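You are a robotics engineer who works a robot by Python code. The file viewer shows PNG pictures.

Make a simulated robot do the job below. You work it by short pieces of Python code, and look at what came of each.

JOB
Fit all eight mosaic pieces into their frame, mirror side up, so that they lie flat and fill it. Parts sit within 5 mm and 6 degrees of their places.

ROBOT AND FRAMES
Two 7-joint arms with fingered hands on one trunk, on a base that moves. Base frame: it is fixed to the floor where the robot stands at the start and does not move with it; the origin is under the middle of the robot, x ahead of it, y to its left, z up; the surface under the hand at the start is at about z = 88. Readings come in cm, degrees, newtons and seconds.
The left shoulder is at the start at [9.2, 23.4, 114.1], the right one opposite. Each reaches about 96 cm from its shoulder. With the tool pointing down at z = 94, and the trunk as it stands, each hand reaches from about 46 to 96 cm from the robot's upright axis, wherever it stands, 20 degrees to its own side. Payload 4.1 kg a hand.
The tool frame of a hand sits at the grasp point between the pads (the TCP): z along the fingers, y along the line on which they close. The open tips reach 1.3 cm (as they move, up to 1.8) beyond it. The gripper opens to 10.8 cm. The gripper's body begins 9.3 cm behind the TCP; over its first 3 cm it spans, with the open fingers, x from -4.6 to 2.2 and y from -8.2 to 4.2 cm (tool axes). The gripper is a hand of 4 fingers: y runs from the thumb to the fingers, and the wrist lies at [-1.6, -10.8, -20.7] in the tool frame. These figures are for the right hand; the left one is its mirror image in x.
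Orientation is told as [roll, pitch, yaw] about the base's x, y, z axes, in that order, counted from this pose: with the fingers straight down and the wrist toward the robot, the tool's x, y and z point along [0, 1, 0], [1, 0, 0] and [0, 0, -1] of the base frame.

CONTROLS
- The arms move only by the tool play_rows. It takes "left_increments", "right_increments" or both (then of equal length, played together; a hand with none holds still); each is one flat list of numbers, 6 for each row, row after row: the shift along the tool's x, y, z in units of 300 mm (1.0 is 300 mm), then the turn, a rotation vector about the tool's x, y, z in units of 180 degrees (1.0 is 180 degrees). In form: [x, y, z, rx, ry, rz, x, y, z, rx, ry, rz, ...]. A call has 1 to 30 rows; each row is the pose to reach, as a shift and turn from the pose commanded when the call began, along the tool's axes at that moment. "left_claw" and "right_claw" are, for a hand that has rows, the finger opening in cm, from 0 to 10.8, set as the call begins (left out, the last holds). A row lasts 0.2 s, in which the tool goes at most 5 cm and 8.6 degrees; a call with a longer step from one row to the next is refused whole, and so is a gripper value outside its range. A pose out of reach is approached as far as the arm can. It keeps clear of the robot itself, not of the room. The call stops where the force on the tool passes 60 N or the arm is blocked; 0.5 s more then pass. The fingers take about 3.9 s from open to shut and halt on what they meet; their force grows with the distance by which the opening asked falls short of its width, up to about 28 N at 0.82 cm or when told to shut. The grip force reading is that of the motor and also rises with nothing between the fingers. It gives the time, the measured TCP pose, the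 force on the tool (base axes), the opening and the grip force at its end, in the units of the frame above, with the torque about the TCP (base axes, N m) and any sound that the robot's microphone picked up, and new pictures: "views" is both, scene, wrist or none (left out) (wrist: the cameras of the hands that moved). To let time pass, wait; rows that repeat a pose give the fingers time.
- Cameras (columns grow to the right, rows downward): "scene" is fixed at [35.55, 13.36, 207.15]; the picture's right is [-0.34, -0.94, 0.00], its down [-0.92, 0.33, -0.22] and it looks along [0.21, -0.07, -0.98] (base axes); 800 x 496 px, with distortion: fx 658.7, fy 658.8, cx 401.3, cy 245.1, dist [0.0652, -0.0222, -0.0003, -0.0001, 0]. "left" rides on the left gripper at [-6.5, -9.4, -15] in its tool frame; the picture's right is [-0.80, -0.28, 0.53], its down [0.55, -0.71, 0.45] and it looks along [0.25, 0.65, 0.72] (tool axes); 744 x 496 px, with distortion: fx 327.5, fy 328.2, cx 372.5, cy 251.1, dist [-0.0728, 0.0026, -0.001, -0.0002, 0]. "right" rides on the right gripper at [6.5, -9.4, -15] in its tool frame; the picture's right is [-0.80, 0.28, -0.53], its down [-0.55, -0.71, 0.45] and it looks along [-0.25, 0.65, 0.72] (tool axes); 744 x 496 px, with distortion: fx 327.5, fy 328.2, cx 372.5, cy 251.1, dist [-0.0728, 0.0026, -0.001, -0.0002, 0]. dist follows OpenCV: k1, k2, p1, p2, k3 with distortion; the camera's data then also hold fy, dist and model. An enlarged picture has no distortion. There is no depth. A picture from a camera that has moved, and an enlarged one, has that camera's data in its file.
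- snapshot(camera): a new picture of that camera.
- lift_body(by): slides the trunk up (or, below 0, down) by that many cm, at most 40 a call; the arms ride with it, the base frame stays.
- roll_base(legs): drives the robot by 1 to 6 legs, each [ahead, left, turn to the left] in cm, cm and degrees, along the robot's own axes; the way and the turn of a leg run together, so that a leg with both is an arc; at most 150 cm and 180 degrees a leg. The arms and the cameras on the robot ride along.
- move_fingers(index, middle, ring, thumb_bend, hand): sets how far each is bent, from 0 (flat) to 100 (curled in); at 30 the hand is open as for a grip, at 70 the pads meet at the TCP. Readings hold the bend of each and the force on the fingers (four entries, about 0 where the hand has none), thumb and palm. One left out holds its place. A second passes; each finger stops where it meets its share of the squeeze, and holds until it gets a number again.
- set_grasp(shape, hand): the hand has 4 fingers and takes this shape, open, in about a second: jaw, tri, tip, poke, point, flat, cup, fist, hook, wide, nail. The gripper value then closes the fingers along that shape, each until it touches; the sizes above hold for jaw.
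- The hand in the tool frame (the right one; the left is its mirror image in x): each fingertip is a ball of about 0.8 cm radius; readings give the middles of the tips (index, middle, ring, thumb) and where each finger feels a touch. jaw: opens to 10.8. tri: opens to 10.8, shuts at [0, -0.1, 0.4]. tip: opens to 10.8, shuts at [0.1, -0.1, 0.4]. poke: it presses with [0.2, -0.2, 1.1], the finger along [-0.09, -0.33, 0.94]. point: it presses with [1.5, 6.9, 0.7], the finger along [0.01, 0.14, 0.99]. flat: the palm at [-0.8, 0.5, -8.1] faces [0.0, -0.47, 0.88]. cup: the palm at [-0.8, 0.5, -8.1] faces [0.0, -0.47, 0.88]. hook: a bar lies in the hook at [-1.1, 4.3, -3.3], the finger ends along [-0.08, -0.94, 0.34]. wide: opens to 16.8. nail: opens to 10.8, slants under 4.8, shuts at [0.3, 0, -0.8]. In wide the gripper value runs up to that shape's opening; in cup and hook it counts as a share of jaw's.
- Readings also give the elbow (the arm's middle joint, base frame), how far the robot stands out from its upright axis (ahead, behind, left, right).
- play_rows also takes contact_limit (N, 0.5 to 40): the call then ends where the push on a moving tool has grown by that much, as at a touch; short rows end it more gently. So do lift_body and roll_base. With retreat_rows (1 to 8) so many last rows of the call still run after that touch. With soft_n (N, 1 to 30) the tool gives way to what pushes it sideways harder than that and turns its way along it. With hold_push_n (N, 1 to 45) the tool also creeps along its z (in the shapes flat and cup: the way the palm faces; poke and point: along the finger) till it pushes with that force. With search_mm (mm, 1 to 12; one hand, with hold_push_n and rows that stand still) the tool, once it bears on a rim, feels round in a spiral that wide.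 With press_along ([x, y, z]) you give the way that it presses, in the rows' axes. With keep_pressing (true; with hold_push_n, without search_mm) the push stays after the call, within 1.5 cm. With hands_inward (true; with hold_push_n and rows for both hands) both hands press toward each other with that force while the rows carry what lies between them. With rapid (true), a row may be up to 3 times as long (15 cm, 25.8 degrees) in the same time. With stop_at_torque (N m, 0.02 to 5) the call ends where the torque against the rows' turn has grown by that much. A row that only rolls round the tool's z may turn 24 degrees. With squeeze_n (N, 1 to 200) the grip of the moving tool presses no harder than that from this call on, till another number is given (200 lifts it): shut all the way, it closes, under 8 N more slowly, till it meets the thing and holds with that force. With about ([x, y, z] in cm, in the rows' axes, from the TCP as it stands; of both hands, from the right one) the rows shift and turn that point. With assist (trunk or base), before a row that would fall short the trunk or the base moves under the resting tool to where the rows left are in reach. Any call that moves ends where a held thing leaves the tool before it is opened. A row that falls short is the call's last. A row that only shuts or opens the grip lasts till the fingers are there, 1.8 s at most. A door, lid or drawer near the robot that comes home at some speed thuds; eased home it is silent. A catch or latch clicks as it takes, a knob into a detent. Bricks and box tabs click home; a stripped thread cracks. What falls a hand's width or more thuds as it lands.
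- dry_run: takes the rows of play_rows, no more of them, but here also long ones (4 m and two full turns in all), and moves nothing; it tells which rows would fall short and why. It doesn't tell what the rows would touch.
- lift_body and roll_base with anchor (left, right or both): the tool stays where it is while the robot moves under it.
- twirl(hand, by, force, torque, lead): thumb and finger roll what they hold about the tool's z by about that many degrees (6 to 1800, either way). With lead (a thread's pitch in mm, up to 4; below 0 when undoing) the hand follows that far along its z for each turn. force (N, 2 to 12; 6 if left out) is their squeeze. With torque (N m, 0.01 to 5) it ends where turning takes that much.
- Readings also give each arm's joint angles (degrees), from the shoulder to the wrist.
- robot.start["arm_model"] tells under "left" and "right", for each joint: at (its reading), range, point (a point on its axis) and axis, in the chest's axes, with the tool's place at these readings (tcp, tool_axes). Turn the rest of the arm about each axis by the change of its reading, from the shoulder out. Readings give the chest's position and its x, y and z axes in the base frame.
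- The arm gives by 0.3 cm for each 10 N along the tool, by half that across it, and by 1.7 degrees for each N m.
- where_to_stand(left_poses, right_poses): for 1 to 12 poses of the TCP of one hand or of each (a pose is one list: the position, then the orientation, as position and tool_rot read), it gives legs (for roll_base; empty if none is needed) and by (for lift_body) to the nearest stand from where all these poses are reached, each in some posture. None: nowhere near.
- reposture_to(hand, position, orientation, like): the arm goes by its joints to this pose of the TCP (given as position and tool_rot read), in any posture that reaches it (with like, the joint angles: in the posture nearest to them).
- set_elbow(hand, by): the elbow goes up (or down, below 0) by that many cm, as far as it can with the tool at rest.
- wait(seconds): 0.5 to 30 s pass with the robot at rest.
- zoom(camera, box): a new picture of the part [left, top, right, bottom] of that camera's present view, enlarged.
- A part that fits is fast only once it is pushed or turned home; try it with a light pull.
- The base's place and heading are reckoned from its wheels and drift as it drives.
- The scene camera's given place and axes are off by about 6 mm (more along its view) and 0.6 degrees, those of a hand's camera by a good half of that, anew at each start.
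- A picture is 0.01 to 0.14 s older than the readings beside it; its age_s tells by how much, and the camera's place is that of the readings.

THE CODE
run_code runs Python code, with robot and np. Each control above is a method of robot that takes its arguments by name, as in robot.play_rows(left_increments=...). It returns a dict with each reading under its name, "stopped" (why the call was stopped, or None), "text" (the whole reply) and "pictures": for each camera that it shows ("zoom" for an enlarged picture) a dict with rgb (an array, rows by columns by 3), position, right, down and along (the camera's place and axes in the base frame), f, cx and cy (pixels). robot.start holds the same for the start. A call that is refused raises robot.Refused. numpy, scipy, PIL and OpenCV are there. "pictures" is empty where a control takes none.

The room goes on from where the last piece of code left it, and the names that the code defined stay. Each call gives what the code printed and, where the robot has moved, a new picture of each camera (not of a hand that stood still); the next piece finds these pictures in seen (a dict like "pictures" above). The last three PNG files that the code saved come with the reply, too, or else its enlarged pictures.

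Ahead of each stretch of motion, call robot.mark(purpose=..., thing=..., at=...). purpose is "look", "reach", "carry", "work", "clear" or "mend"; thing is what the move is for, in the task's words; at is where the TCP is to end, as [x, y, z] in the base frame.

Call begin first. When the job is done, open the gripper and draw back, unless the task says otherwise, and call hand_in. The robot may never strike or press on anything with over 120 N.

Request:
begin()

```text
The code runs in /workdir/runs/start0.
time: 0.0
left_position: [69.07, 10.03, 113.69]
left_tool_rot: [0.1, 0.1, 0.0]
left_force: [0.0, 0.1, 0.0]
left_torque: [0.0, 0.02, 0.0]
left_finger_gap: 10.74
left_grasp_force: 0.2
left_shape: jaw
left_bend: [30.0, 30.0, 30.0, 30.0]
left_finger forces: [0.0, 0.0, 0.0, 0.1, 0.1, 0.1]
left_fingertips: [[-0.83, 6.12, 0.35], [0.98, 6.15, 0.34], [2.81, 6.14, 0.05], [0.66, -6.07, 0.21]]
left_joint angles: [83.9, 43.7, -46.3, 104.4, 61.6, -103.2, 67.3]
left_elbow: [44.62, 38.16, 117.04]
right_position: [58.32, -38.18, 112.31]
right_tool_rot: [0.0, 0.1, 0.0]
right_force: [-0.7, 0.1, -1.0]
right_torque: [-0.01, 0.02, -0.01]
right_finger_gap: 10.78
right_grasp_force: 0.1
right_shape: jaw
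right_bend: [30.0, 30.0, 30.0, 30.0]
right_finger forces: [0.0, 0.0, 0.1, 0.0, 0.0, 0.1]
right_fingertips: [[0.96, 6.06, 0.4], [-1.01, 6.18, 0.38], [-2.77, 6.17, 0.01], [-0.7, -6.13, 0.3]]
right_joint angles: [58.5, 83.4, -22.1, 99.7, -99.1, 89.1, -151.5]
right_elbow: [24.33, -58.32, 117.31]
trunk travel left (down, up): [-62.9, 31.1]
robot x, y, heading: [0.23, -0.28, -0.1]
stands out: [77.2, 28.9, 45.6, 66.0]
chest position: [0.45, -0.15, 112.16]
chest axes: [[1.0, 0.0, -0.0043], [0.0, 1.0, 0.0012], [0.0043, -0.0012, 1.0]]
at 0 s; pictures: scene, right, left
```

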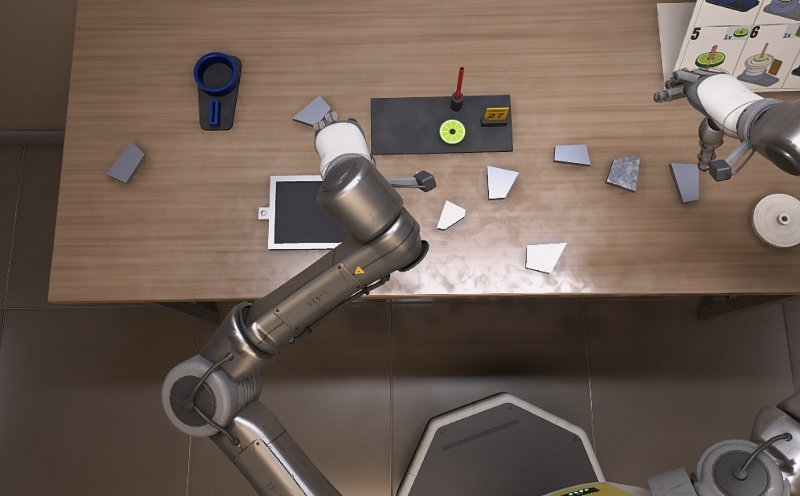

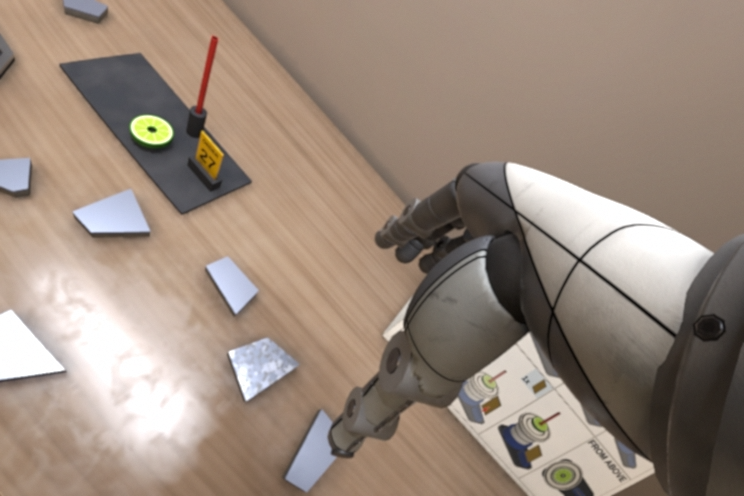

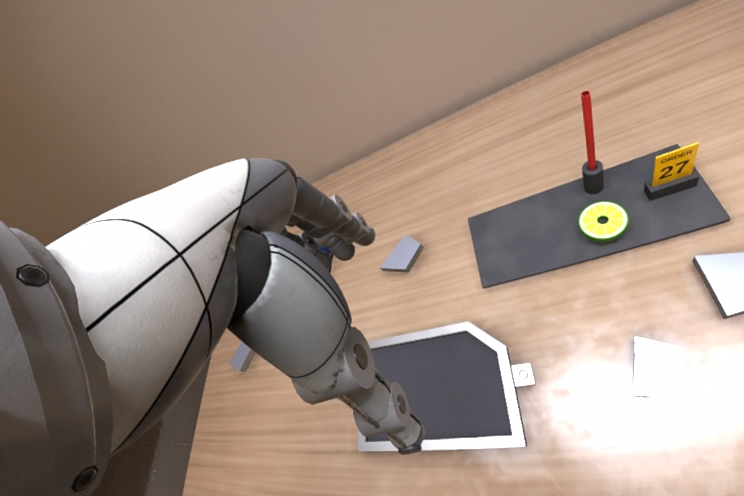

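```python
import cv2, json
from PIL import Image
S=robot.start
print(S.keys())
for k,p in S['pictures'].items():
    print(k,{a:(b if a!='rgb' else b.shape) for a,b in p.items()})
print(S['arm_model'])
z=robot.zoom(camera='scene',box=[420,120,720,300])
p=z['pictures']['zoom'];print({a:(b if a!='rgb' else b.shape) for a,b in p.items()})
z2=robot.zoom(camera='scene',box=[80,70,400,270])
```

```text
dict_keys(['stopped', 'text', 'time', 'left_position', 'left_tool_rot', 'left_force', 'left_torque', 'left_finger_gap', 'left_grasp_force', 'left_shape', 'left_bend', 'left_finger forces', 'left_fingertips', 'left_joint angles', 'left_elbow', 'right_position', 'right_tool_rot', 'right_force', 'right_torque', 'right_finger_gap', 'right_grasp_force', 'right_shape', 'right_bend', 'right_finger forces', 'right_fingertips', 'right_joint angles', 'right_elbow', 'trunk travel left (down, up)', 'robot x, y, heading', 'stands out', 'chest position', 'chest axes', 'pictures', 'arm_model'])
scene {'position': array([ 35.55,  13.36, 207.15]), 'right': array([-0.3359, -0.9419,  0.    ]), 'down': array([-0.9188,  0.3276, -0.2203]), 'along': array([ 0.2075, -0.074 , -0.9754]), 'f': 658.7, 'cx': 401.3, 'cy': 245.1, 'fy': 658.8, 'dist': array([ 0.0652, -0.0222, -0.0003, -0.0001,  0.    ]), 'model': 'radial', 'age_s': 0.053, 'rgb': (496, 800, 3)}
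right {'position': array([ 49.  , -31.73, 127.38]), 'right': array([ 0.2851, -0.7981,  0.5309]), 'down': array([-0.706 , -0.5495, -0.4469]), 'along': array([ 0.6483, -0.2475, -0.72  ]), 'f': 327.5, 'cx': 372.5, 'cy': 251.1, 'fy': 328.2, 'dist': array([-0.0728,  0.0026, -0.001 , -0.0002,  0.    ]), 'model': 'radial', 'age_s': 0.024, 'rgb': (496, 744, 3)}
left {'position': array([ 59.61,   3.51, 128.62]), 'right': array([-0.2833, -0.797 , -0.5335]), 'down': array([-0.7049,  0.5502, -0.4477]), 'along': array([ 0.6503,  0.2492, -0.7176]), 'f': 327.5, 'cx': 372.5, 'cy': 251.1, 'fy': 328.2, 'dist': array([-0.0728,  0.0026, -0.001 , -0.0002,  0.    ]), 'model': 'radial', 'age_s': 0.031, 'rgb': (496, 744, 3)}
{'left': {'at': [83.91, 43.72, -46.29, 104.36, 61.62, -103.18, 67.31], 'range': [[-66.0, 170.0], [-23.0, 147.0], [-147.0, 147.0], [2.0, 144.0], [-164.0, 164.0], [-115.0, 115.0], [-172.0, 172.0]], 'point': [[6.52, 16.71, 0.04], [8.68, 23.49, 1.9], [18.89, 28.72, 2.41], [43.97, 38.35, 4.97], [48.68, 29.62, 9.79], [57.05, 11.99, 22.65], [60.39, 11.99, 18.29]], 'axis': [[0.0013, -0.9557, -0.2943], [0.1021, -0.2927, 0.9508], [-0.8895, -0.4548, -0.0445], [0.234, -0.3696, -0.8992], [-0.1598, 0.8977, -0.4106], [-0.7326, -0.3866, -0.5602], [-0.6078, 0.0011, 0.7941]], 'slides': [False, False, False, False, False, False, False], 'tcp': [68.02, 10.34, 2.04], 'tool_axes': [[-0.0001, 1.0, -0.0014], [1.0, 0.0001, 0.0075], [0.0075, -0.0014, -1.0]]}, 'right': {'at': [58.48, 83.4, -22.13, 99.65, -99.06, 89.1, -151.49], 'range': [[-66.0, 170.0], [-23.0, 147.0], [-147.0, 147.0], [2.0, 144.0], [-164.0, 164.0], [-115.0, 115.0], [-172.0, 172.0]], 'point': [[6.52, -16.43, 0.08], [8.37, -23.48, 1.09], [12.32, -34.23, 1.91], [23.97, -58.3, 5.53], [32.92, -55.99, 11.54], [46.32, -39.53, 21.33], [49.67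, -39.53, 16.96]], 'axis': [[-0.0013, -0.955, 0.2967], [-0.5193, -0.2529, -0.8163], [0.3435, -0.9364, 0.0716], [-0.5293, -0.1301, 0.8384], [0.7072, 0.4783, 0.5207], [-0.3795, 0.8782, -0.2913], [0.6076, -0.0008, -0.7942]], 'slides': [False, False, False, False, False, False, False], 'tcp': [57.3, -37.93, 0.71], 'tool_axes': [[-0.0004, 1.0, -0.0014], [1.0, 0.0005, 0.0073], [0.0073, -0.0014, -1.0]]}}
{'position': array([ 35.55,  13.36, 207.15]), 'right': array([-0.3359, -0.9419,  0.    ]), 'down': array([-0.9188,  0.3276, -0.2203]), 'along': array([ 0.2075, -0.074 , -0.9754]), 'f': 1781.8, 'cx': -50.6, 'cy': 344.0, 'age_s': 0.053, 'rgb': (499, 800, 3)}
at 0 s; pictures: 002_zoom.png, 003_zoom.png
```

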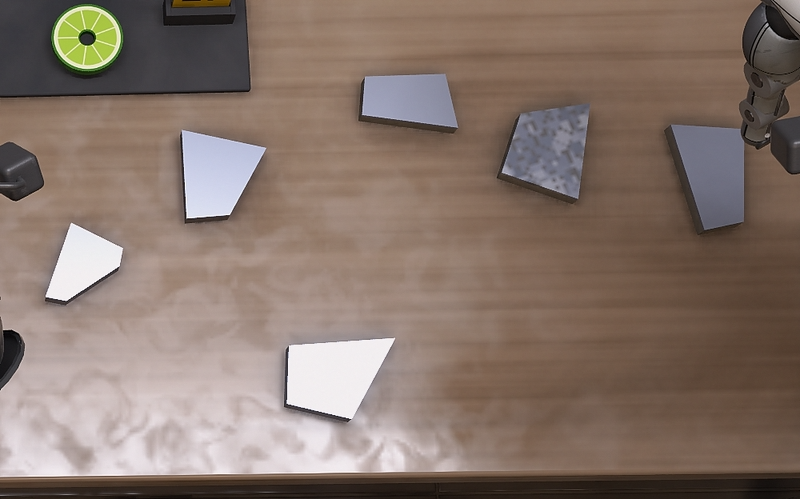

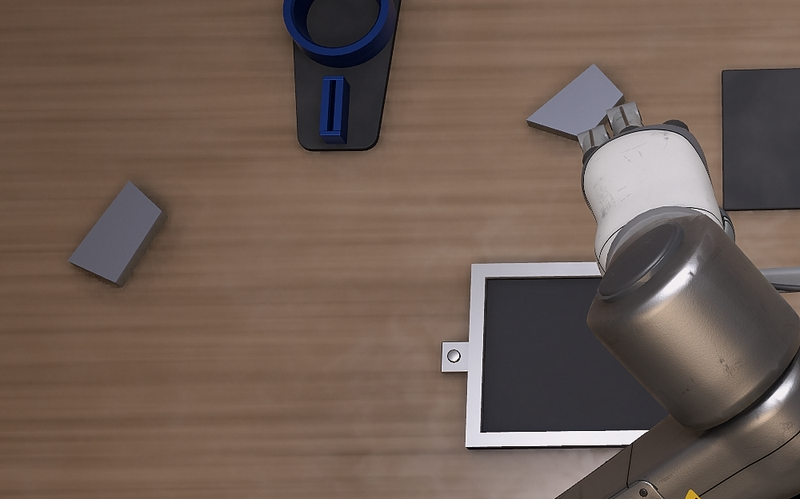

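```python
cent={'A':(126,163),'B':(313,111),'C':(451,215),'D':(502,182),'E':(545,257),'F':(572,155),'G':(624,174),'H':(685,182)}
Z={}
for k,(u,v) in cent.items():
    r=robot.zoom(camera='scene',box=[u-50,v-31,u+50,v+31])
    Z[k]=r['pictures']['zoom']
ims=[Z[k]['rgb'] for k in cent]
print([i.shape for i in ims])
def crop(i): return i[:490,150:650]
Image.fromarray(np.vstack([np.hstack([crop(i) for i in ims[:2]]),np.hstack([crop(i) for i in ims[2:4]])])).save('a.png')
Image.fromarray(np.vstack([np.hstack([crop(i) for i in ims[4:6]]),np.hstack([crop(i) for i in ims[6:8]])])).save('b.png')
```

```text
[(499, 800, 3), (499, 800, 3), (499, 800, 3), (499, 800, 3), (499, 800, 3), (499, 800, 3), (499, 800, 3), (499, 800, 3)]
at 0 s; pictures: a.png, b.png
```

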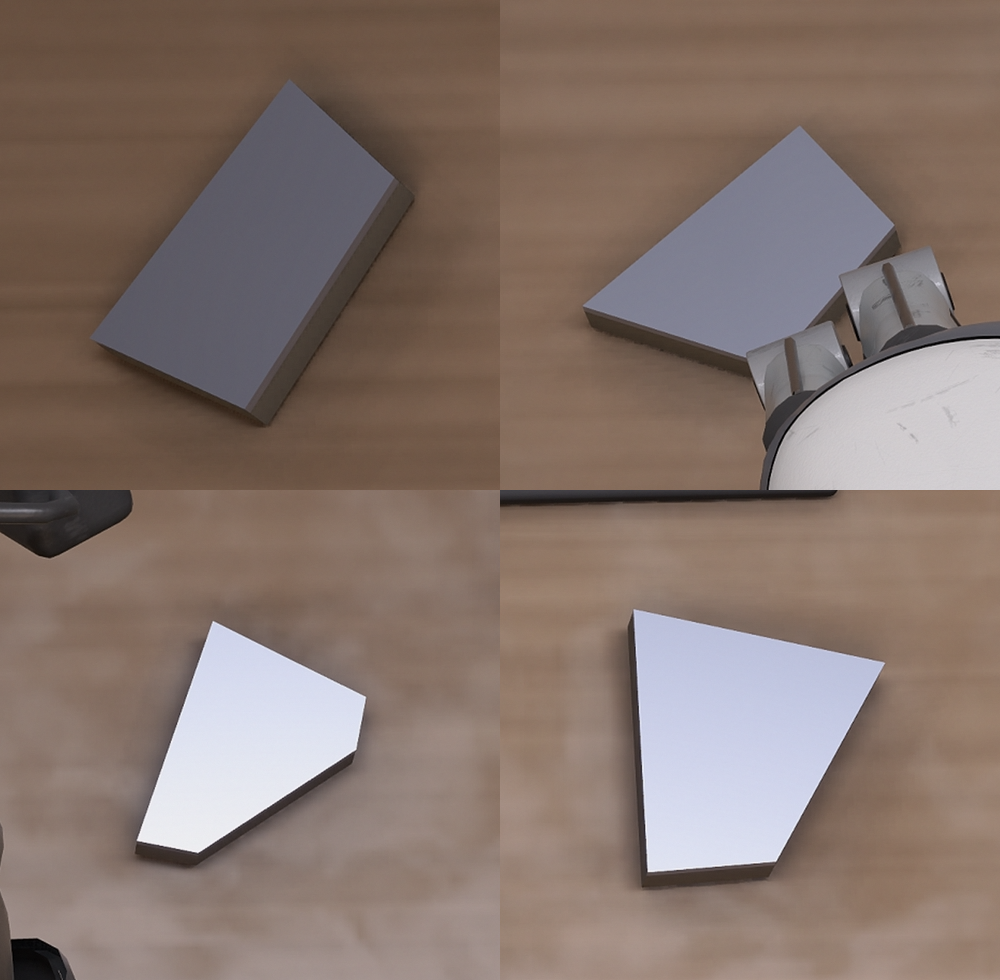

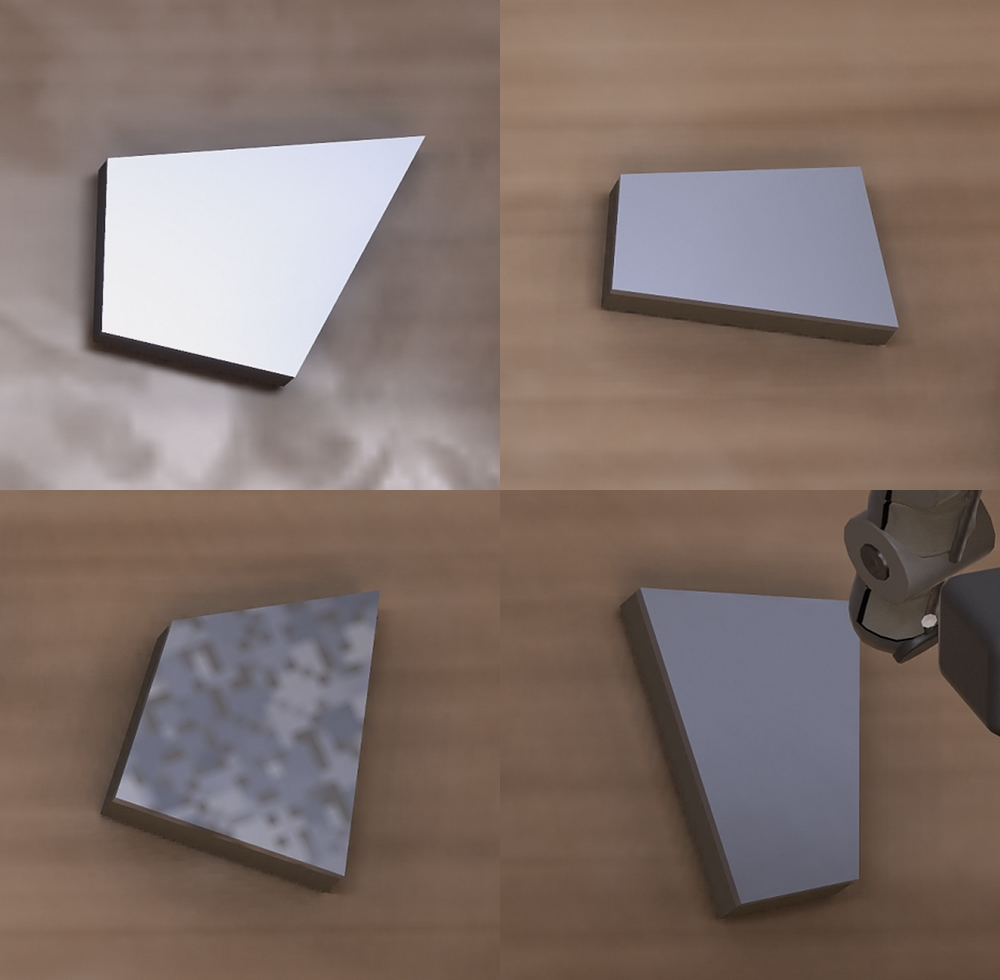

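```python
ZL=robot.zoom(camera='left',box=[340,300,560,470])['pictures']['zoom']
ZR=robot.zoom(camera='right',box=[170,240,390,420])['pictures']['zoom']
ZF=robot.zoom(camera='scene',box=[245,160,405,260])['pictures']['zoom']
for p in (ZL,ZR,ZF): print({a:(b if a!='rgb' else b.shape) for a,b in p.items()})
```

```text
{'position': array([ 59.61,   3.51, 128.62]), 'right': array([-0.2833, -0.797 , -0.5335]), 'down': array([-0.7049,  0.5502, -0.4477]), 'along': array([ 0.6503,  0.2492, -0.7176]), 'f': 886.9, 'cx': 146.3, 'cy': -132.7, 'age_s': 0.031, 'rgb': (500, 744, 3)}
{'position': array([ 49.  , -31.73, 127.38]), 'right': array([ 0.2851, -0.7981,  0.5309]), 'down': array([-0.706 , -0.5495, -0.4469]), 'along': array([ 0.6483, -0.2475, -0.72  ]), 'f': 865.5, 'cx': 630.4, 'cy': 29.7, 'age_s': 0.024, 'rgb': (500, 744, 3)}
{'position': array([ 35.55,  13.36, 207.15]), 'right': array([-0.3359, -0.9419,  0.    ]), 'down': array([-0.9188,  0.3276, -0.2203]), 'along': array([ 0.2075, -0.074 , -0.9754]), 'f': 3290.9, 'cx': 779.8, 'cy': 424.6, 'age_s': 0.053, 'rgb': (499, 800, 3)}
at 0 s; pictures: 012_zoom.png, 013_zoom.png, 014_zoom.png
```

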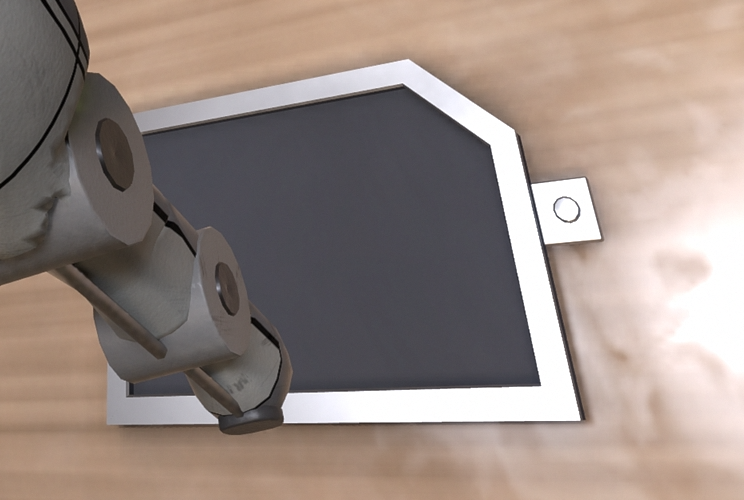

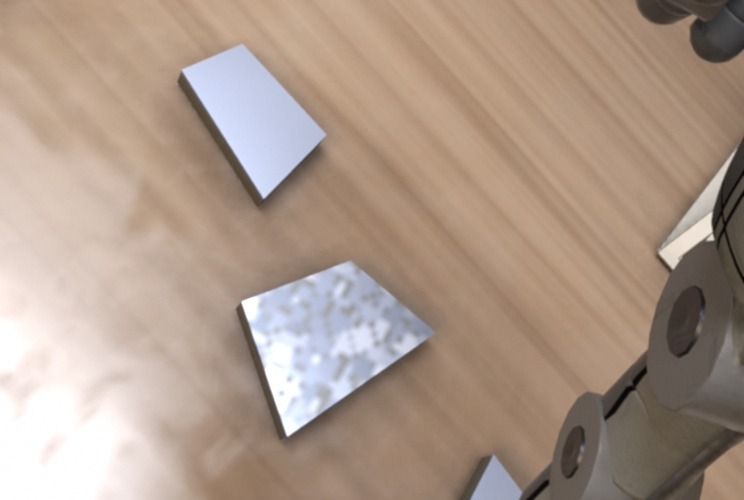

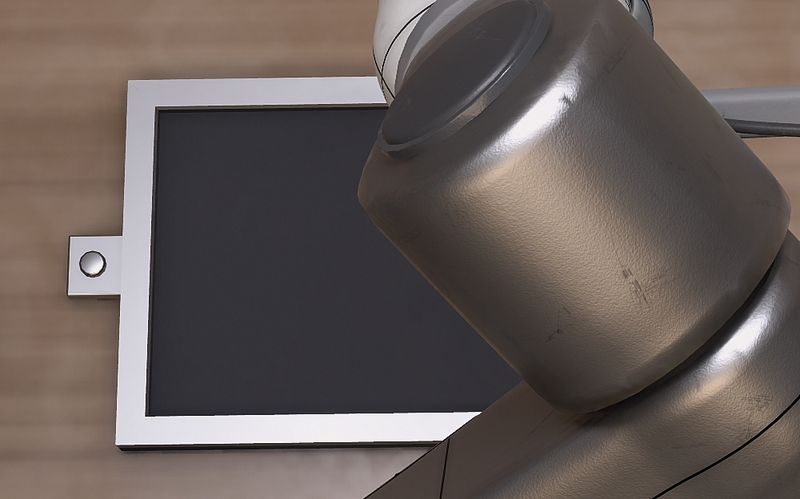

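```python
np.set_printoptions(precision=2,suppress=True,linewidth=150)
def ray(p,uv):
    uv=np.atleast_2d(np.array(uv,float))
    if 'dist' in p and p['dist'] is not None:
        K=np.array([[p['f'],0,p['cx']],[0,p.get('fy',p['f']),p['cy']],[0,0,1]])
        n=cv2.undistortPoints(uv.reshape(-1,1,2),K,np.array(p['dist'],float)).reshape(-1,2)
    else:
        n=(uv-[p['cx'],p['cy']])/p['f']
    return n[:,:1]*p['right']+n[:,1:]*p['down']+p['along']
def bp(p,uv,z):
    d=ray(p,uv); t=(z-p['position'][2])/d[:,2]
    return p['position']+d*t[:,None]
def proj(p,X):
    X=np.atleast_2d(np.array(X,float))-p['position']
    c=np.stack([X@p['right'],X@p['down'],X@p['along']],1)
    if 'dist' in p and p['dist'] is not None:
        K=np.array([[p['f'],0,p['cx']],[0,p.get('fy',p['f']),p['cy']],[0,0,1]])
        return cv2.projectPoints(c,np.zeros(3),np.zeros(3),K,np.array(p['dist'],float))[0].reshape(-1,2)
    return c[:,:2]/c[:,2:]*p['f']+[p['cx'],p['cy']]
def tri(obs):
    A=np.zeros((3,3));b=np.zeros(3)
    for p,uv in obs:
        d=ray(p,uv)[0];d/=np.linalg.norm(d);M=np.eye(3)-np.outer(d,d);A+=M;b+=M@p['position']
    X=np.linalg.solve(A,b)
    return X,[np.linalg.norm(np.cross(X-p['position'],ray(p,uv)[0]/np.linalg.norm(ray(p,uv)[0]))) for p,uv in obs]
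px={'A':[(290,79),(394,178),(245,409),(91,339)],
'B':[(300,126),(394,224),(262,362),(83,306)],
'C':[(213,131),(366,207),(356,260),(198,363),(137,351)],
'D':[(134,120),(385,173),(277,371),(148,382)],
'E':[(108,158),(425,136),(295,377),(102,331)],
'F':[(121,175),(361,167),(398,327),(111,289)],
'G':[(171,131),(379,100),(345,386),(115,307)],
'H':[(140,98),(361,111),(359,389),(241,414)]}
px={k:np.array(v,float)+[150,0] for k,v in px.items()}
# triangulate F,G with right cam
for k,uvs in (('F',[(182,70),(243,44),(326,135),(262,199)]),('G',[(242,301),(351,261),(435,333),(286,436)])):
    for sh in range(4):
        o=[tri([(Z[k],px[k][i]),(ZR,uvs[(i+sh)%4])]) for i in range(4)]
        print(k,sh,np.array([x[0][2] for x in o]),np.array([x[1][0] for x in o]))
print(tri([(ZF,(116,445)),(ZL,(107,424))]), tri([(ZF,(146,416)),(ZL,(127,397))]))
def area(P): return 0.5*np.sum(P[:,0]*np.roll(P[:,1],-1)-P[:,1]*np.roll(P[:,0],-1))
def desc(P):
    e=np.roll(P,-1,0)-P; L=np.linalg.norm(e,axis=1); a=np.degrees(np.arccos(np.sum(-np.roll(e,1,0)*e,1)/L/np.roll(L,1)))
    return L,a
tot=0
for k in px:
    P=bp(Z[k],px[k],89)[:,:2]; print(k,P.mean(0),*desc(P),area(P)); tot+=area(P)
print(tot)
print(bp(ZF,[(156,107),(146,416),(128,81),(116,445)],88.7))
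print(bp(ZL,[(127,397),(540,386),(491,145),(405,84)],88.7))
```

```text
F 0 [ 93.24 101.91  96.4   75.61] [1.53 0.72 1.26 0.75]
F 1 [92.42 93.14 93.57 92.46] [0.32 0.39 0.28 0.25]
F 2 [ 79.19  92.57 103.56  92.47] [0.2  2.09 0.02 0.97]
F 3 [ 77.48 102.63 103.67  80.13] [2.21 1.61 0.85 1.62]
G 0 [100.14 106.6  101.    80.86] [1.88 0.74 2.65 1.8 ]
G 1 [94.24 95.89 96.14 94.29] [0.3  0.4  0.02 0.12]
G 2 [ 75.05 108.25 106.21  92.12] [0.33 2.58 0.98 1.72]
G 3 [ 95.17 110.57 106.85  76.84] [3.33 1.72 2.1  2.7 ]
(array([67.71, 27.35, 91.6 ]), [np.float64(0.2631937921596666), np.float64(0.2631937921596835)]) (array([68.29, 26.  , 91.75]), [np.float64(0.22934344716854974), np.float64(0.2293434471685613)])
A [92.72 47.44] [3.63 6.41 4.11 7.61] [ 79.41 105.16  93.16  82.27] -26.718419666369527
B [91.02 11.3 ] [3.44 4.68 4.55 6.87] [ 89.89  96.65 112.56  60.9 ] -21.68444799391375
C [62.67 -6.2 ] [3.98 1.3  4.45 1.43 5.6 ] [ 81.59 106.05 135.13 134.86  82.37] -16.26465036730184
D [ 65.62 -17.04] [6.   5.54 3.02 6.42] [ 76.12  73.46 124.22  86.2 ] -25.60394440390388
E [ 49.89 -19.17] [7.28 6.46 4.45 4.03] [ 98.39  55.79 106.38  99.43] -28.281890951180912
F [ 66.54 -31.82] [5.68 4.03 6.74 2.86] [99.65 96.88 73.09 90.38] -21.006618239391173
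G [ 59.96 -39.62] [5.   7.14 5.54 4.61] [119.24  70.31  80.59  89.86] -29.581038413778288
H [ 54.07 -49.77] [5.15 6.8  2.84 7.86] [ 74.35  87.57 108.18  89.89] -28.658470914579993
-197.79948095041937
[[80.22 22.41 88.7 ]
 [68.92 26.31 88.7 ]
 [81.56 23.1  88.7 ]
 [68.24 27.67 88.7 ]]
[[69.27 27.92 88.7 ]
 [63.3  10.64 88.7 ]
 [71.58  7.7  88.7 ]
 [75.68  9.65 88.7 ]]
at 0 s; pictures: none, as the robot has not moved
```

```python
PL=S['pictures']['left'];PR=S['pictures']['right'];PS=S['pictures']['scene']
def zoom_at(cam,u,v,w):
    W,H=(800,496) if cam=='scene' else (744,496)
    h=w*H/W
    l=min(max(u-w/2,0),W-w);t=min(max(v-h/2,0),H-h)
    return robot.zoom(camera=cam,box=[int(l),int(t),int(l+w),int(t+h)])['pictures']['zoom']
ZH={}
for k,(cam,u,v,w) in {'LB':('left',402,254,124),'LC':('left',660,368,140),'LD':('left',700,285,140),'LA':('left',243,357,124),'LM':('left',600,215,290),
   'RB':('right',86,20,124),'RC':('right',30,176,124),'RD':('right',112,214,124),'RE':('right',40,345,150),'RH':('right',310,450,150),'RM':('right',155,130,290)}.items():
    ZH[k]=zoom_at(cam,u,v,w)
def grid(ims,n,name):
    ims=[np.pad(i,((0,500-i.shape[0]),(0,800-i.shape[1]),(0,0))) if i.shape[0]<=500 else np.pad(i[:500],((0,0),(0,800-i.shape[1]),(0,0))) for i in ims]
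    while len(ims)%n: ims.append(np.zeros_like(ims[0]))
    Image.fromarray(np.vstack([np.hstack(ims[i:i+n]) for i in range(0,len(ims),n)])).save(name)
grid([ZH[k]['rgb'] for k in ('LB','LC','LD','LA')],2,'a.png')
grid([ZH[k]['rgb'] for k in ('RB','RC','RD','RE')],2,'b.png')
ZM=zoom_at('scene',442,125,170)
grid([ZH[k]['rgb'] for k in ('RH','RM','LM')]+[ZM['rgb']],2,'c.png')
```

```text
at 0 s; pictures: a.png, b.png, c.png
```

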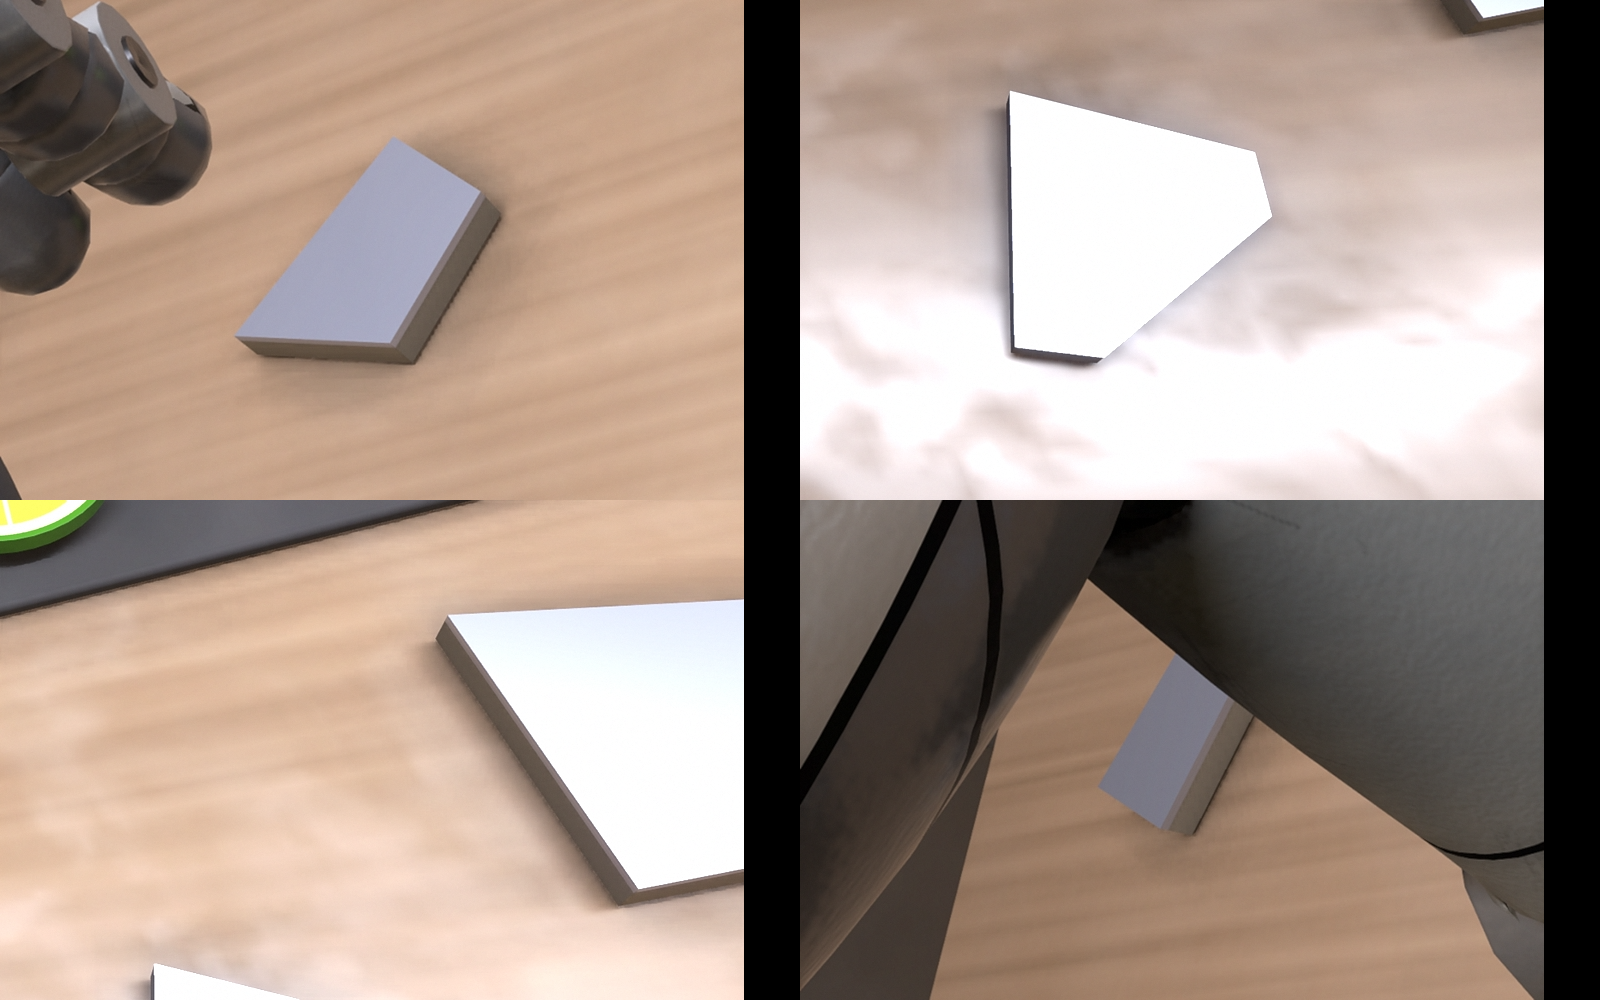

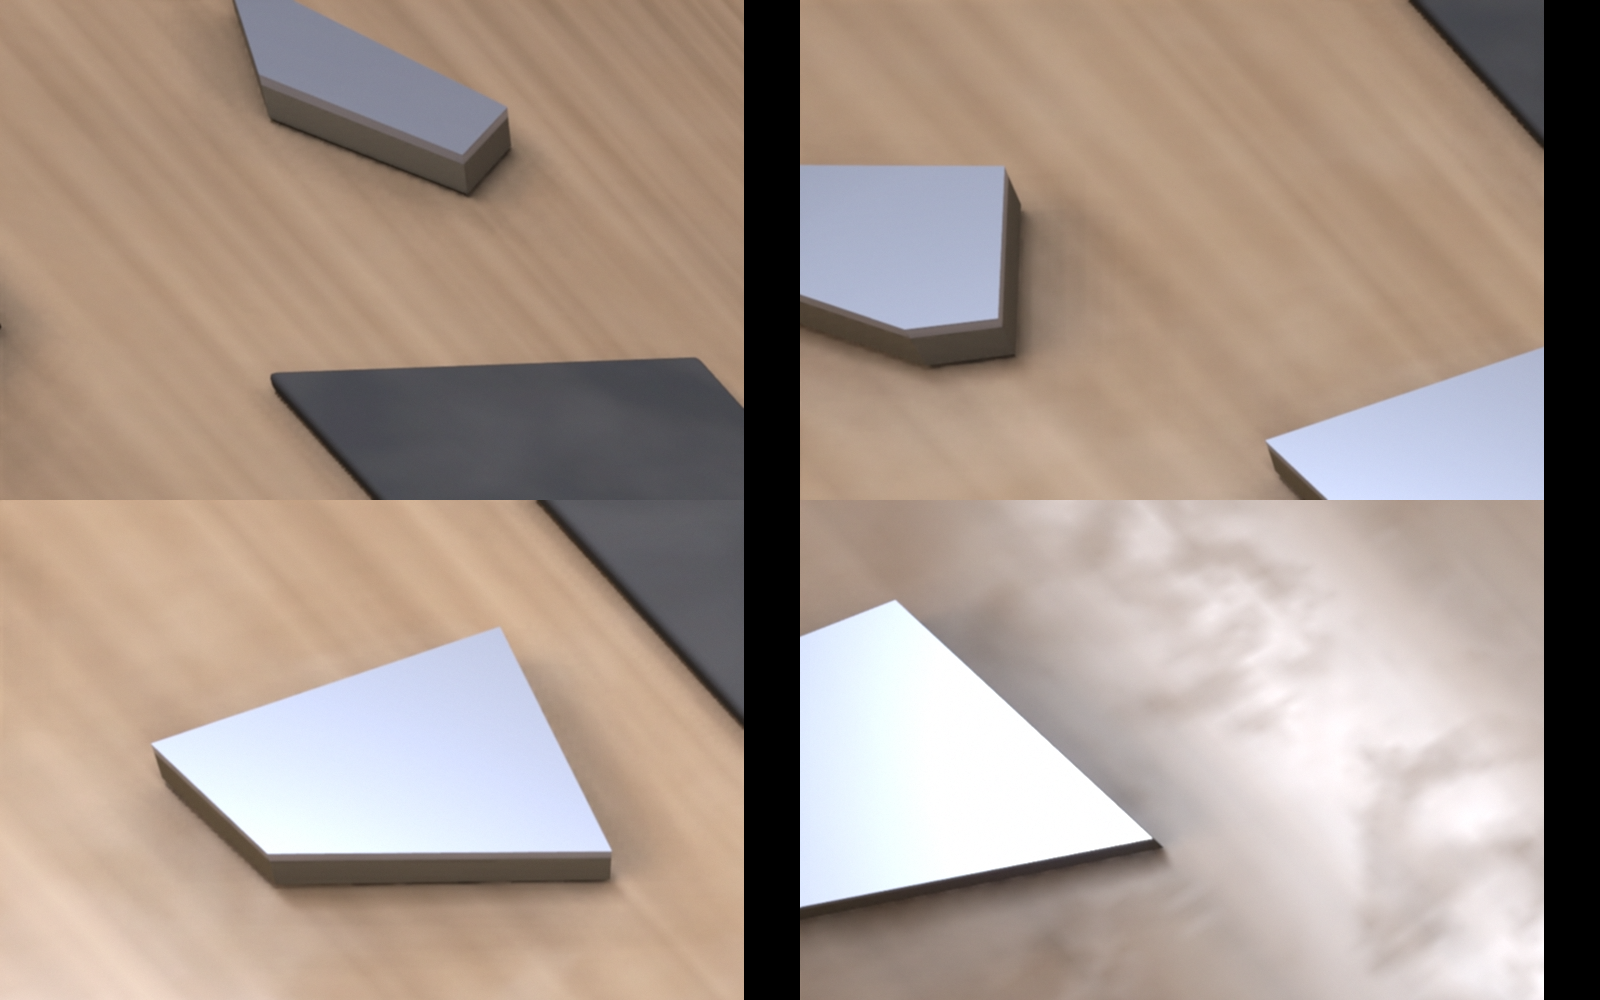

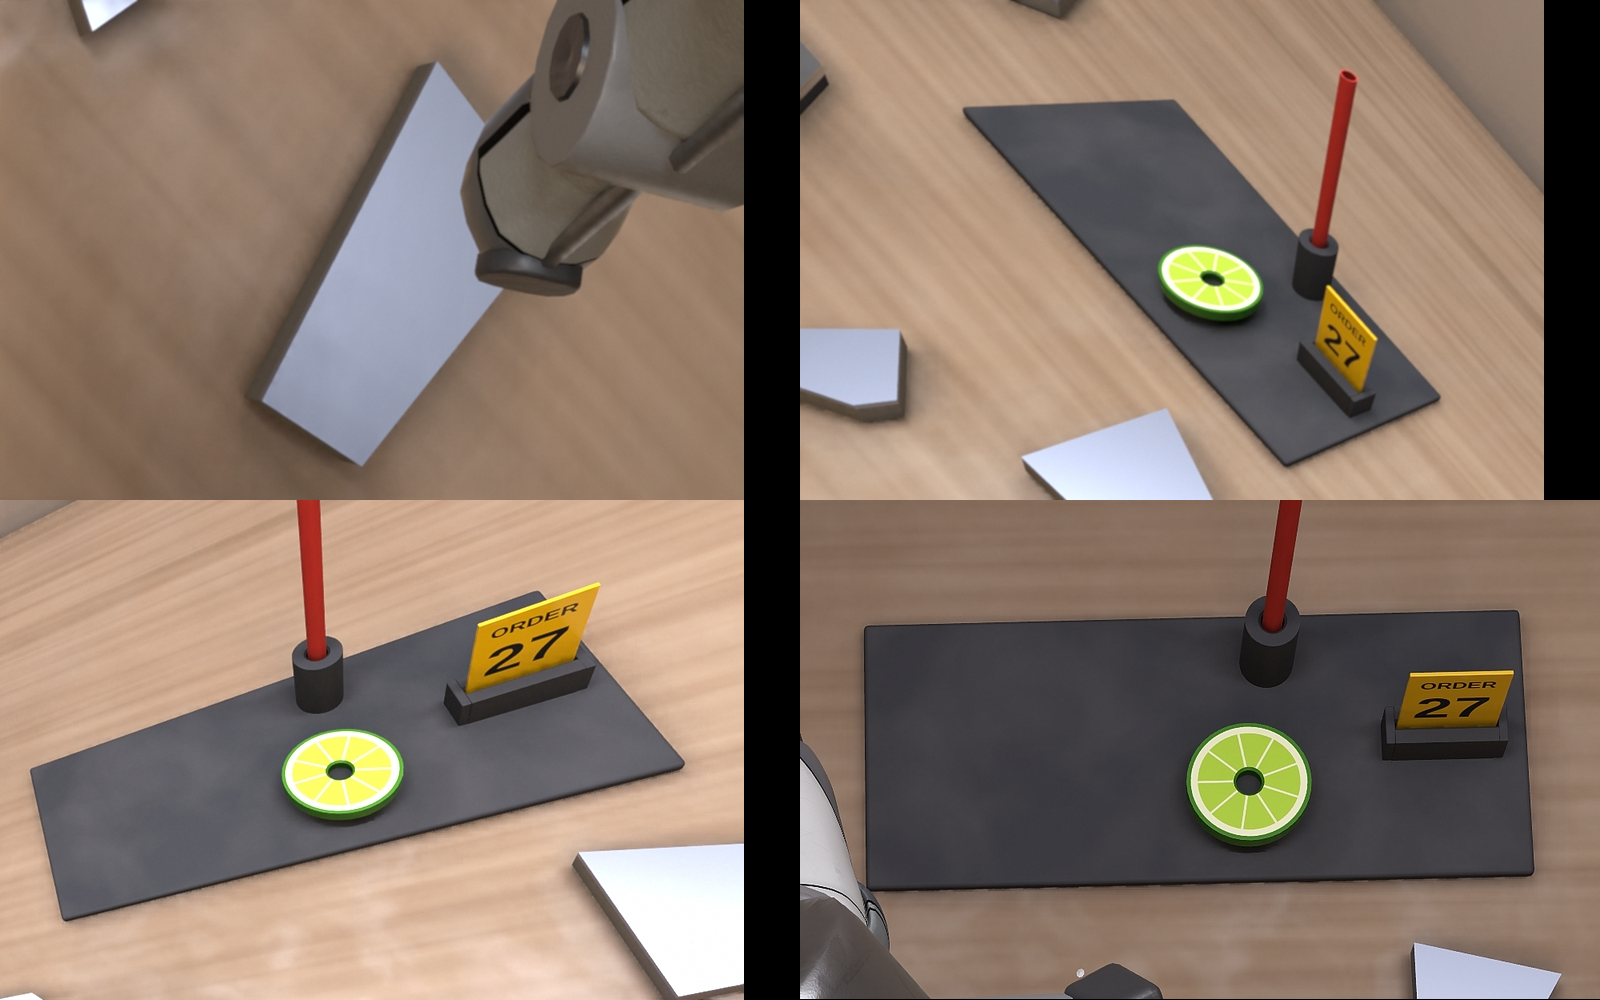

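```python
from scipy.spatial.transform import Rotation as Rot
from scipy.optimize import least_squares
OBS=[]  # (cam, pic, name, uv, sigma px)
def add(cam,p,d,s=1.0):
    for n,uv in d.items(): OBS.append((cam,p,n,np.array(uv,float),s))
for k in px:
    for i,uv in enumerate(px[k]):
        if (k,i) in (('B',2),('H',1)): add('scene',Z[k],{f'{k}{i}':uv},8 if k=='B' else 2)
        else: add('scene',Z[k],{f'{k}{i}':uv})
add('right',ZR,{'F0':(243,44),'F1':(326,135),'F2':(262,199),'F3':(182,70),'G0':(351,261),'G1':(435,333),'G2':(286,436),'G3':(242,301)})
add('left',ZH['LB'],{'B0':(395,137),'B1':(481,192),'B2':(392,342),'B3':(236,337),'B1b':(500,214),'B2b':(414,363)})
add('left',ZH['LC'],{'C0':(210,91),'C1':(455,152),'C2':(472,216),'C3':(303,358),'C4':(215,347)})
add('left',ZH['LD'],{'D0':(449,115),'D3':(638,389),'D3b':(621,405)})
add('left',ZH['LA'],{'A3':(299,287),'A2':(362,328)},1.5)
add('right',ZH['RB'],{'B0':(507,108),'B1':(463,155),'B2':(259,74),'B1b':(468,194)},1.5)
add('right',ZH['RC'],{'C0':(205,166),'C1':(198,319),'C2':(105,330),'C1b':(214,355)},1.5)
add('right',ZH['RD'],{'D0':(500,128),'D1':(611,351),'D2':(267,353),'D3':(152,244),'D1b':(609,379)},1.5)
add('right',ZH['RE'],{'E0':(96,100),'E1':(352,338)},1.5)
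add('right',ZH['RH'],{'H0':(437,62),'H2':(362,466),'H3':(263,401)},1.5)
add('scene',ZF,{'i0':(146,416),'i1':(156,107),'o0':(116,445),'o1':(128,81)})
add('left',ZL,{'i0':(127,397),'i4':(540,386),'i3':(491,145),'i2':(405,84),'o0':(107,424),'o4':(581,420),'o3':(515,130),'o2':(409,59)})
add('scene',ZM,{'m0':(66,388),'m1':(64,127),'m2':(719,110),'m3':(734,373),'lime':(449,281),'card0':(610,172),'card1':(714,170)},2)
add('left',ZH['LM'],{'m0':(63,418),'m1':(30,269),'m2':(541,90),'m3':(685,264),'lime':(341,270),'card0':(479,124),'card1':(599,83)},2)
add('right',ZH['RM'],{'m0':(163,108),'m1':(375,99),'m2':(640,397),'m3':(486,464),'lime':(412,278),'card0':(527,286),'card1':(576,334)},2)
def corr(p,c):
    Rc=np.stack([p['right'],p['down'],p['along']],1)
    u,_,vt=np.linalg.svd(Rc);Rc=u@vt
    Rn=Rc@Rot.from_rotvec(np.radians(c[3:6])).as_matrix()
    q=dict(p);q['position']=p['position']+Rc@c[:3];q['right'],q['down'],q['along']=Rn.T
    return q
CAMS=['scene','left','right']
PRI={'scene':np.array([.5,.5,.9,.5,.5,.5]),'left':np.array([.25,.25,.4,.25,.25,.25]),'right':np.array([.25,.25,.4,.25,.25,.25])}
def BA(extra=None,verbose=True):
    names=sorted({o[2].rstrip('b') if o[2][-1]=='b' else o[2] for o in OBS})
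    def grp(n): return 'top' if n[0] in 'ABCDEFGH' else 'frame' if n[0] in 'io' else 'mat' if n[0]=='m' else n
    groups=sorted({grp(n) for n in names})+['table']
    x0=[0]*18+[91]*len(groups)
    for n in names:
        o=[o for o in OBS if o[2]==n][0]; x0+=list(bp(o[1],o[3],91)[0,:2])
    def unpack(x):
        C={c:x[6*i:6*i+6] for i,c in enumerate(CAMS)};G=dict(zip(groups,x[18:18+len(groups)]));xy=x[18+len(groups):].reshape(-1,2)
        P={n:np.r_[xy[i],G[grp(n)]] for i,n in enumerate(names)}
        for n in names: P[n+'b']=np.r_[P[n][:2],G['table']]
        return C,G,P
    def f(x):
        C,G,P=unpack(x);r=[];cache={}
        for cam,p,n,uv,s in OBS:
            if id(p) not in cache: cache[id(p)]=corr(p,C[cam])
            r+=list((proj(cache[id(p)],P[n])[0]-uv)/s)
        for c in CAMS: r+=list(C[c]/PRI[c])
        if extra: r+=list(extra(C,G,P))
        return np.array(r)
    s=least_squares(f,np.array(x0,float),loss='soft_l1',f_scale=2)
    C,G,P=unpack(s.x);cov=np.linalg.inv(s.jac.T@s.jac);sd=np.sqrt(np.diag(cov))
    if verbose:
        print(C);print({k:round(v,2) for k,v in G.items()});print('sd',sd[:18+len(groups)+4])
        r=s.fun[:2*len(OBS)].reshape(-1,2);print('rms',np.sqrt((r**2).mean()),[(o[0],o[2],rr) for o,rr in zip(OBS,r) if np.abs(rr).max()>2])
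    return C,G,P
CC,GG,PP=BA()
POLY={k:np.array([PP[f'{k}{i}'][:2] for i in range(len(px[k]))]) for k in px}
for k,P in POLY.items(): print(k,P.mean(0),*desc(P),area(P))
FR=np.array([PP[f'i{i}'][:2] for i in range(5)]);FO=np.array([PP[f'o{i}'][:2] for i in range(5)])
print(FR,*desc(FR),area(FR),sum(area(P) for P in POLY.values()));print(*desc(FO))
```

```text
{'scene': array([-0.18, -0.09,  0.16, -0.12, -0.66,  0.26]), 'left': array([-0.  , -0.01, -0.07,  0.07, -0.15,  0.08]), 'right': array([0.  , 0.04, 0.01, 0.23, 0.03, 0.01])}
{'card0': np.float64(95.42), 'card1': np.float64(95.61), 'frame': np.float64(89.21), 'lime': np.float64(90.46), 'mat': np.float64(88.69), 'top': np.float64(89.58), 'table': np.float64(88.36)}
sd [0.34 0.32 0.62 0.15 0.16 0.16 0.2  0.19 0.28 0.15 0.11 0.14 0.21 0.21 0.28 0.12 0.14 0.13 0.41 0.41 0.44 0.44 0.44 0.42 0.43 0.48 0.53 0.46 0.51]
rms 0.40558237410769976 []
A [93.12 48.85] [3.64 6.39 4.13 7.59] [ 79.71 104.92  93.39  81.98] -26.757396681764476
B [91.1  12.72] [3.43 4.54 4.83 6.83] [ 89.74 100.27 109.06  60.93] -22.082984156378814
C [62.85 -4.55] [3.96 1.28 4.42 1.42 5.55] [ 81.31 106.26 135.04 134.68  82.71] -16.00893350751568
D [ 65.73 -15.28] [5.93 5.49 2.97 6.37] [ 75.71  73.79 123.97  86.53] -25.05941405365536
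E [ 50.13 -17.35] [7.19 6.39 4.4  3.99] [ 98.25  55.95 106.22  99.58] -27.693171337492743
F [ 66.57 -29.87] [5.59 4.   6.65 2.83] [99.1  97.24 72.64 91.02] -20.50210389236338
G [ 60.01 -37.53] [4.9  7.05 5.46 4.56] [119.    70.6   80.22  90.19] -28.72937752169105
H [ 54.15 -47.49] [5.06 6.7  2.78 7.76] [ 74.06  87.87 108.05  90.03] -27.725240994190244
[[69.24 27.76]
 [80.5  23.86]
 [75.56  9.66]
 [71.51  7.72]
 [63.3  10.63]] [11.92 15.04  4.49  8.7  18.13] [ 90.    89.95 134.67 134.95  90.43] -211.29726528269453 -194.55862214505174
[14.02 16.5   5.45 10.23 20.34] [ 90.07  90.12 134.92 134.92  89.97]
at 0 s; pictures: none, as the robot has not moved
```

```python
def R2(a): a=np.radians(a); return np.array([[np.cos(a),-np.sin(a)],[np.sin(a),np.cos(a)]])
def ang(v): return np.degrees(np.arctan2(v[1],v[0]))
def wrap(a): return (a+180)%360-180
def centroid(P):
    Q=np.roll(P,-1,0);c=P[:,0]*Q[:,1]-P[:,1]*Q[:,0];return ((P+Q)*c[:,None]).sum(0)/(3*c.sum())
def solve_layout(POLY,FR,verbose=True):
    th=np.mean([ang(FR[4]-FR[0]),ang(FR[2]-FR[1])]);F=(FR-FR[0])@R2(th)
    SH={k:P-centroid(P) for k,P in POLY.items()}
    init={'B':(0,0,(.1,11.8)),'A':(0,0,(3.7,11.8)),'D':(0,0,(7.6,11.8)),'C':(1,0,(13.7,11.8)),'F':(1,-90,(18,7.1)),'H':(3,180,(18,.1)),'E':(2,180,(10.1,.1)),'G':(2,180,(5.6,.1))}
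    ks=list(init);x0=[]
    for k in ks:
        i,a,p=init[k];P=SH[k];t=wrap(a-ang(P[(i+1)%len(P)]-P[i]));x0+=[*(np.array(p)-R2(t)@P[i]),t]
    def polys(x): return {k:SH[k]@R2(x[3*j+2]).T+x[3*j:3*j+2] for j,k in enumerate(ks)}
    Q=polys(np.array(x0));Q['fr']=F[::-1]
    def edge(P,i):
        a,b=P[i],P[(i+1)%len(P)];L=np.linalg.norm(b-a);d=(b-a)/L;return a,b,d,np.array([-d[1],d[0]]),L
    pairs=[];kk=ks+['fr']
    for ia,k in enumerate(kk):
        for l in kk[ia+1:]:
            for i in range(len(Q[k])):
                for j in range(len(Q[l])):
                    a,b,d,n,L=edge(Q[k],i);c,e,d2,n2,L2=edge(Q[l],j)
                    if d@d2<-0.995:
                        s0,s1=max(0,(e-a)@d),min(L,(c-a)@d)
                        if s1-s0>0.4 and abs((a+d*(s0+s1)/2-c)@n2)<0.6: pairs.append((k,i,l,j,s0,s1))
    def gaps(x):
        Q=polys(x);Q['fr']=F[::-1];g=[]
        for k,i,l,j,s0,s1 in pairs:
            a,b,d,n,L=edge(Q[k],i);c,e,d2,n2,L2=edge(Q[l],j);g.append([(a+d*s-c)@n2 for s in (s0,s1)])
        return np.array(g)
    isf=np.array([p[2]=='fr' for p in pairs])
    s=least_squares(lambda x:(gaps(x)-np.where(isf,x[-1],x[-2])[:,None]).ravel(),np.array(x0+[.15,.15]))
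    if verbose:
        for p,g in zip(pairs,gaps(s.x)): print(p[:4],g)
        print('gap',s.x[-2:])
    return polys(s.x),F,th,pairs
LAY,FL,FTH,PAIRS=solve_layout(POLY,FR)
import matplotlib;matplotlib.use('Agg');import matplotlib.pyplot as plt
```

```text
('B', 1, 'A', 3) [0.14 0.13]
('B', 2, 'G', 0) [0.14 0.14]
('B', 0, 'fr', 2) [0.17 0.18]
('B', 3, 'fr', 3) [0.18 0.18]
('A', 1, 'D', 3) [0.15 0.13]
('A', 2, 'E', 0) [0.14 0.14]
('A', 3, 'G', 1) [0.14 0.13]
('A', 0, 'fr', 2) [0.17 0.19]
('D', 1, 'C', 0) [0.15 0.13]
('D', 1, 'F', 3) [0.14 0.12]
('D', 2, 'E', 0) [0.12 0.13]
('D', 0, 'fr', 2) [0.17 0.17]
('C', 4, 'F', 0) [0.13 0.12]
('C', 1, 'fr', 2) [0.15 0.15]
('C', 2, 'fr', 1) [0.2  0.17]
('C', 3, 'fr', 0) [0.17 0.17]
('F', 2, 'H', 1) [0.13 0.11]
('F', 3, 'E', 1) [0.11 0.13]
('F', 1, 'fr', 0) [0.16 0.17]
('H', 0, 'E', 1) [0.12 0.1 ]
('H', 2, 'fr', 0) [0.16 0.14]
('H', 3, 'fr', 4) [0.16 0.16]
('E', 3, 'G', 1) [0.11 0.1 ]
('E', 2, 'fr', 4) [0.19 0.18]
('G', 2, 'fr', 4) [0.17 0.18]
('G', 3, 'fr', 3) [0.15 0.14]
gap [0.13 0.17]
Traceback (most recent call last):
  File "code7", line 39, in <module>
    import matplotlib;matplotlib.use('Agg');import matplotlib.pyplot as plt
    ^^^^^^^^^^^^^^^^^
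ModuleNotFoundError: No module named 'matplotlib'
at 0 s; pictures: none, as the robot has not moved
```

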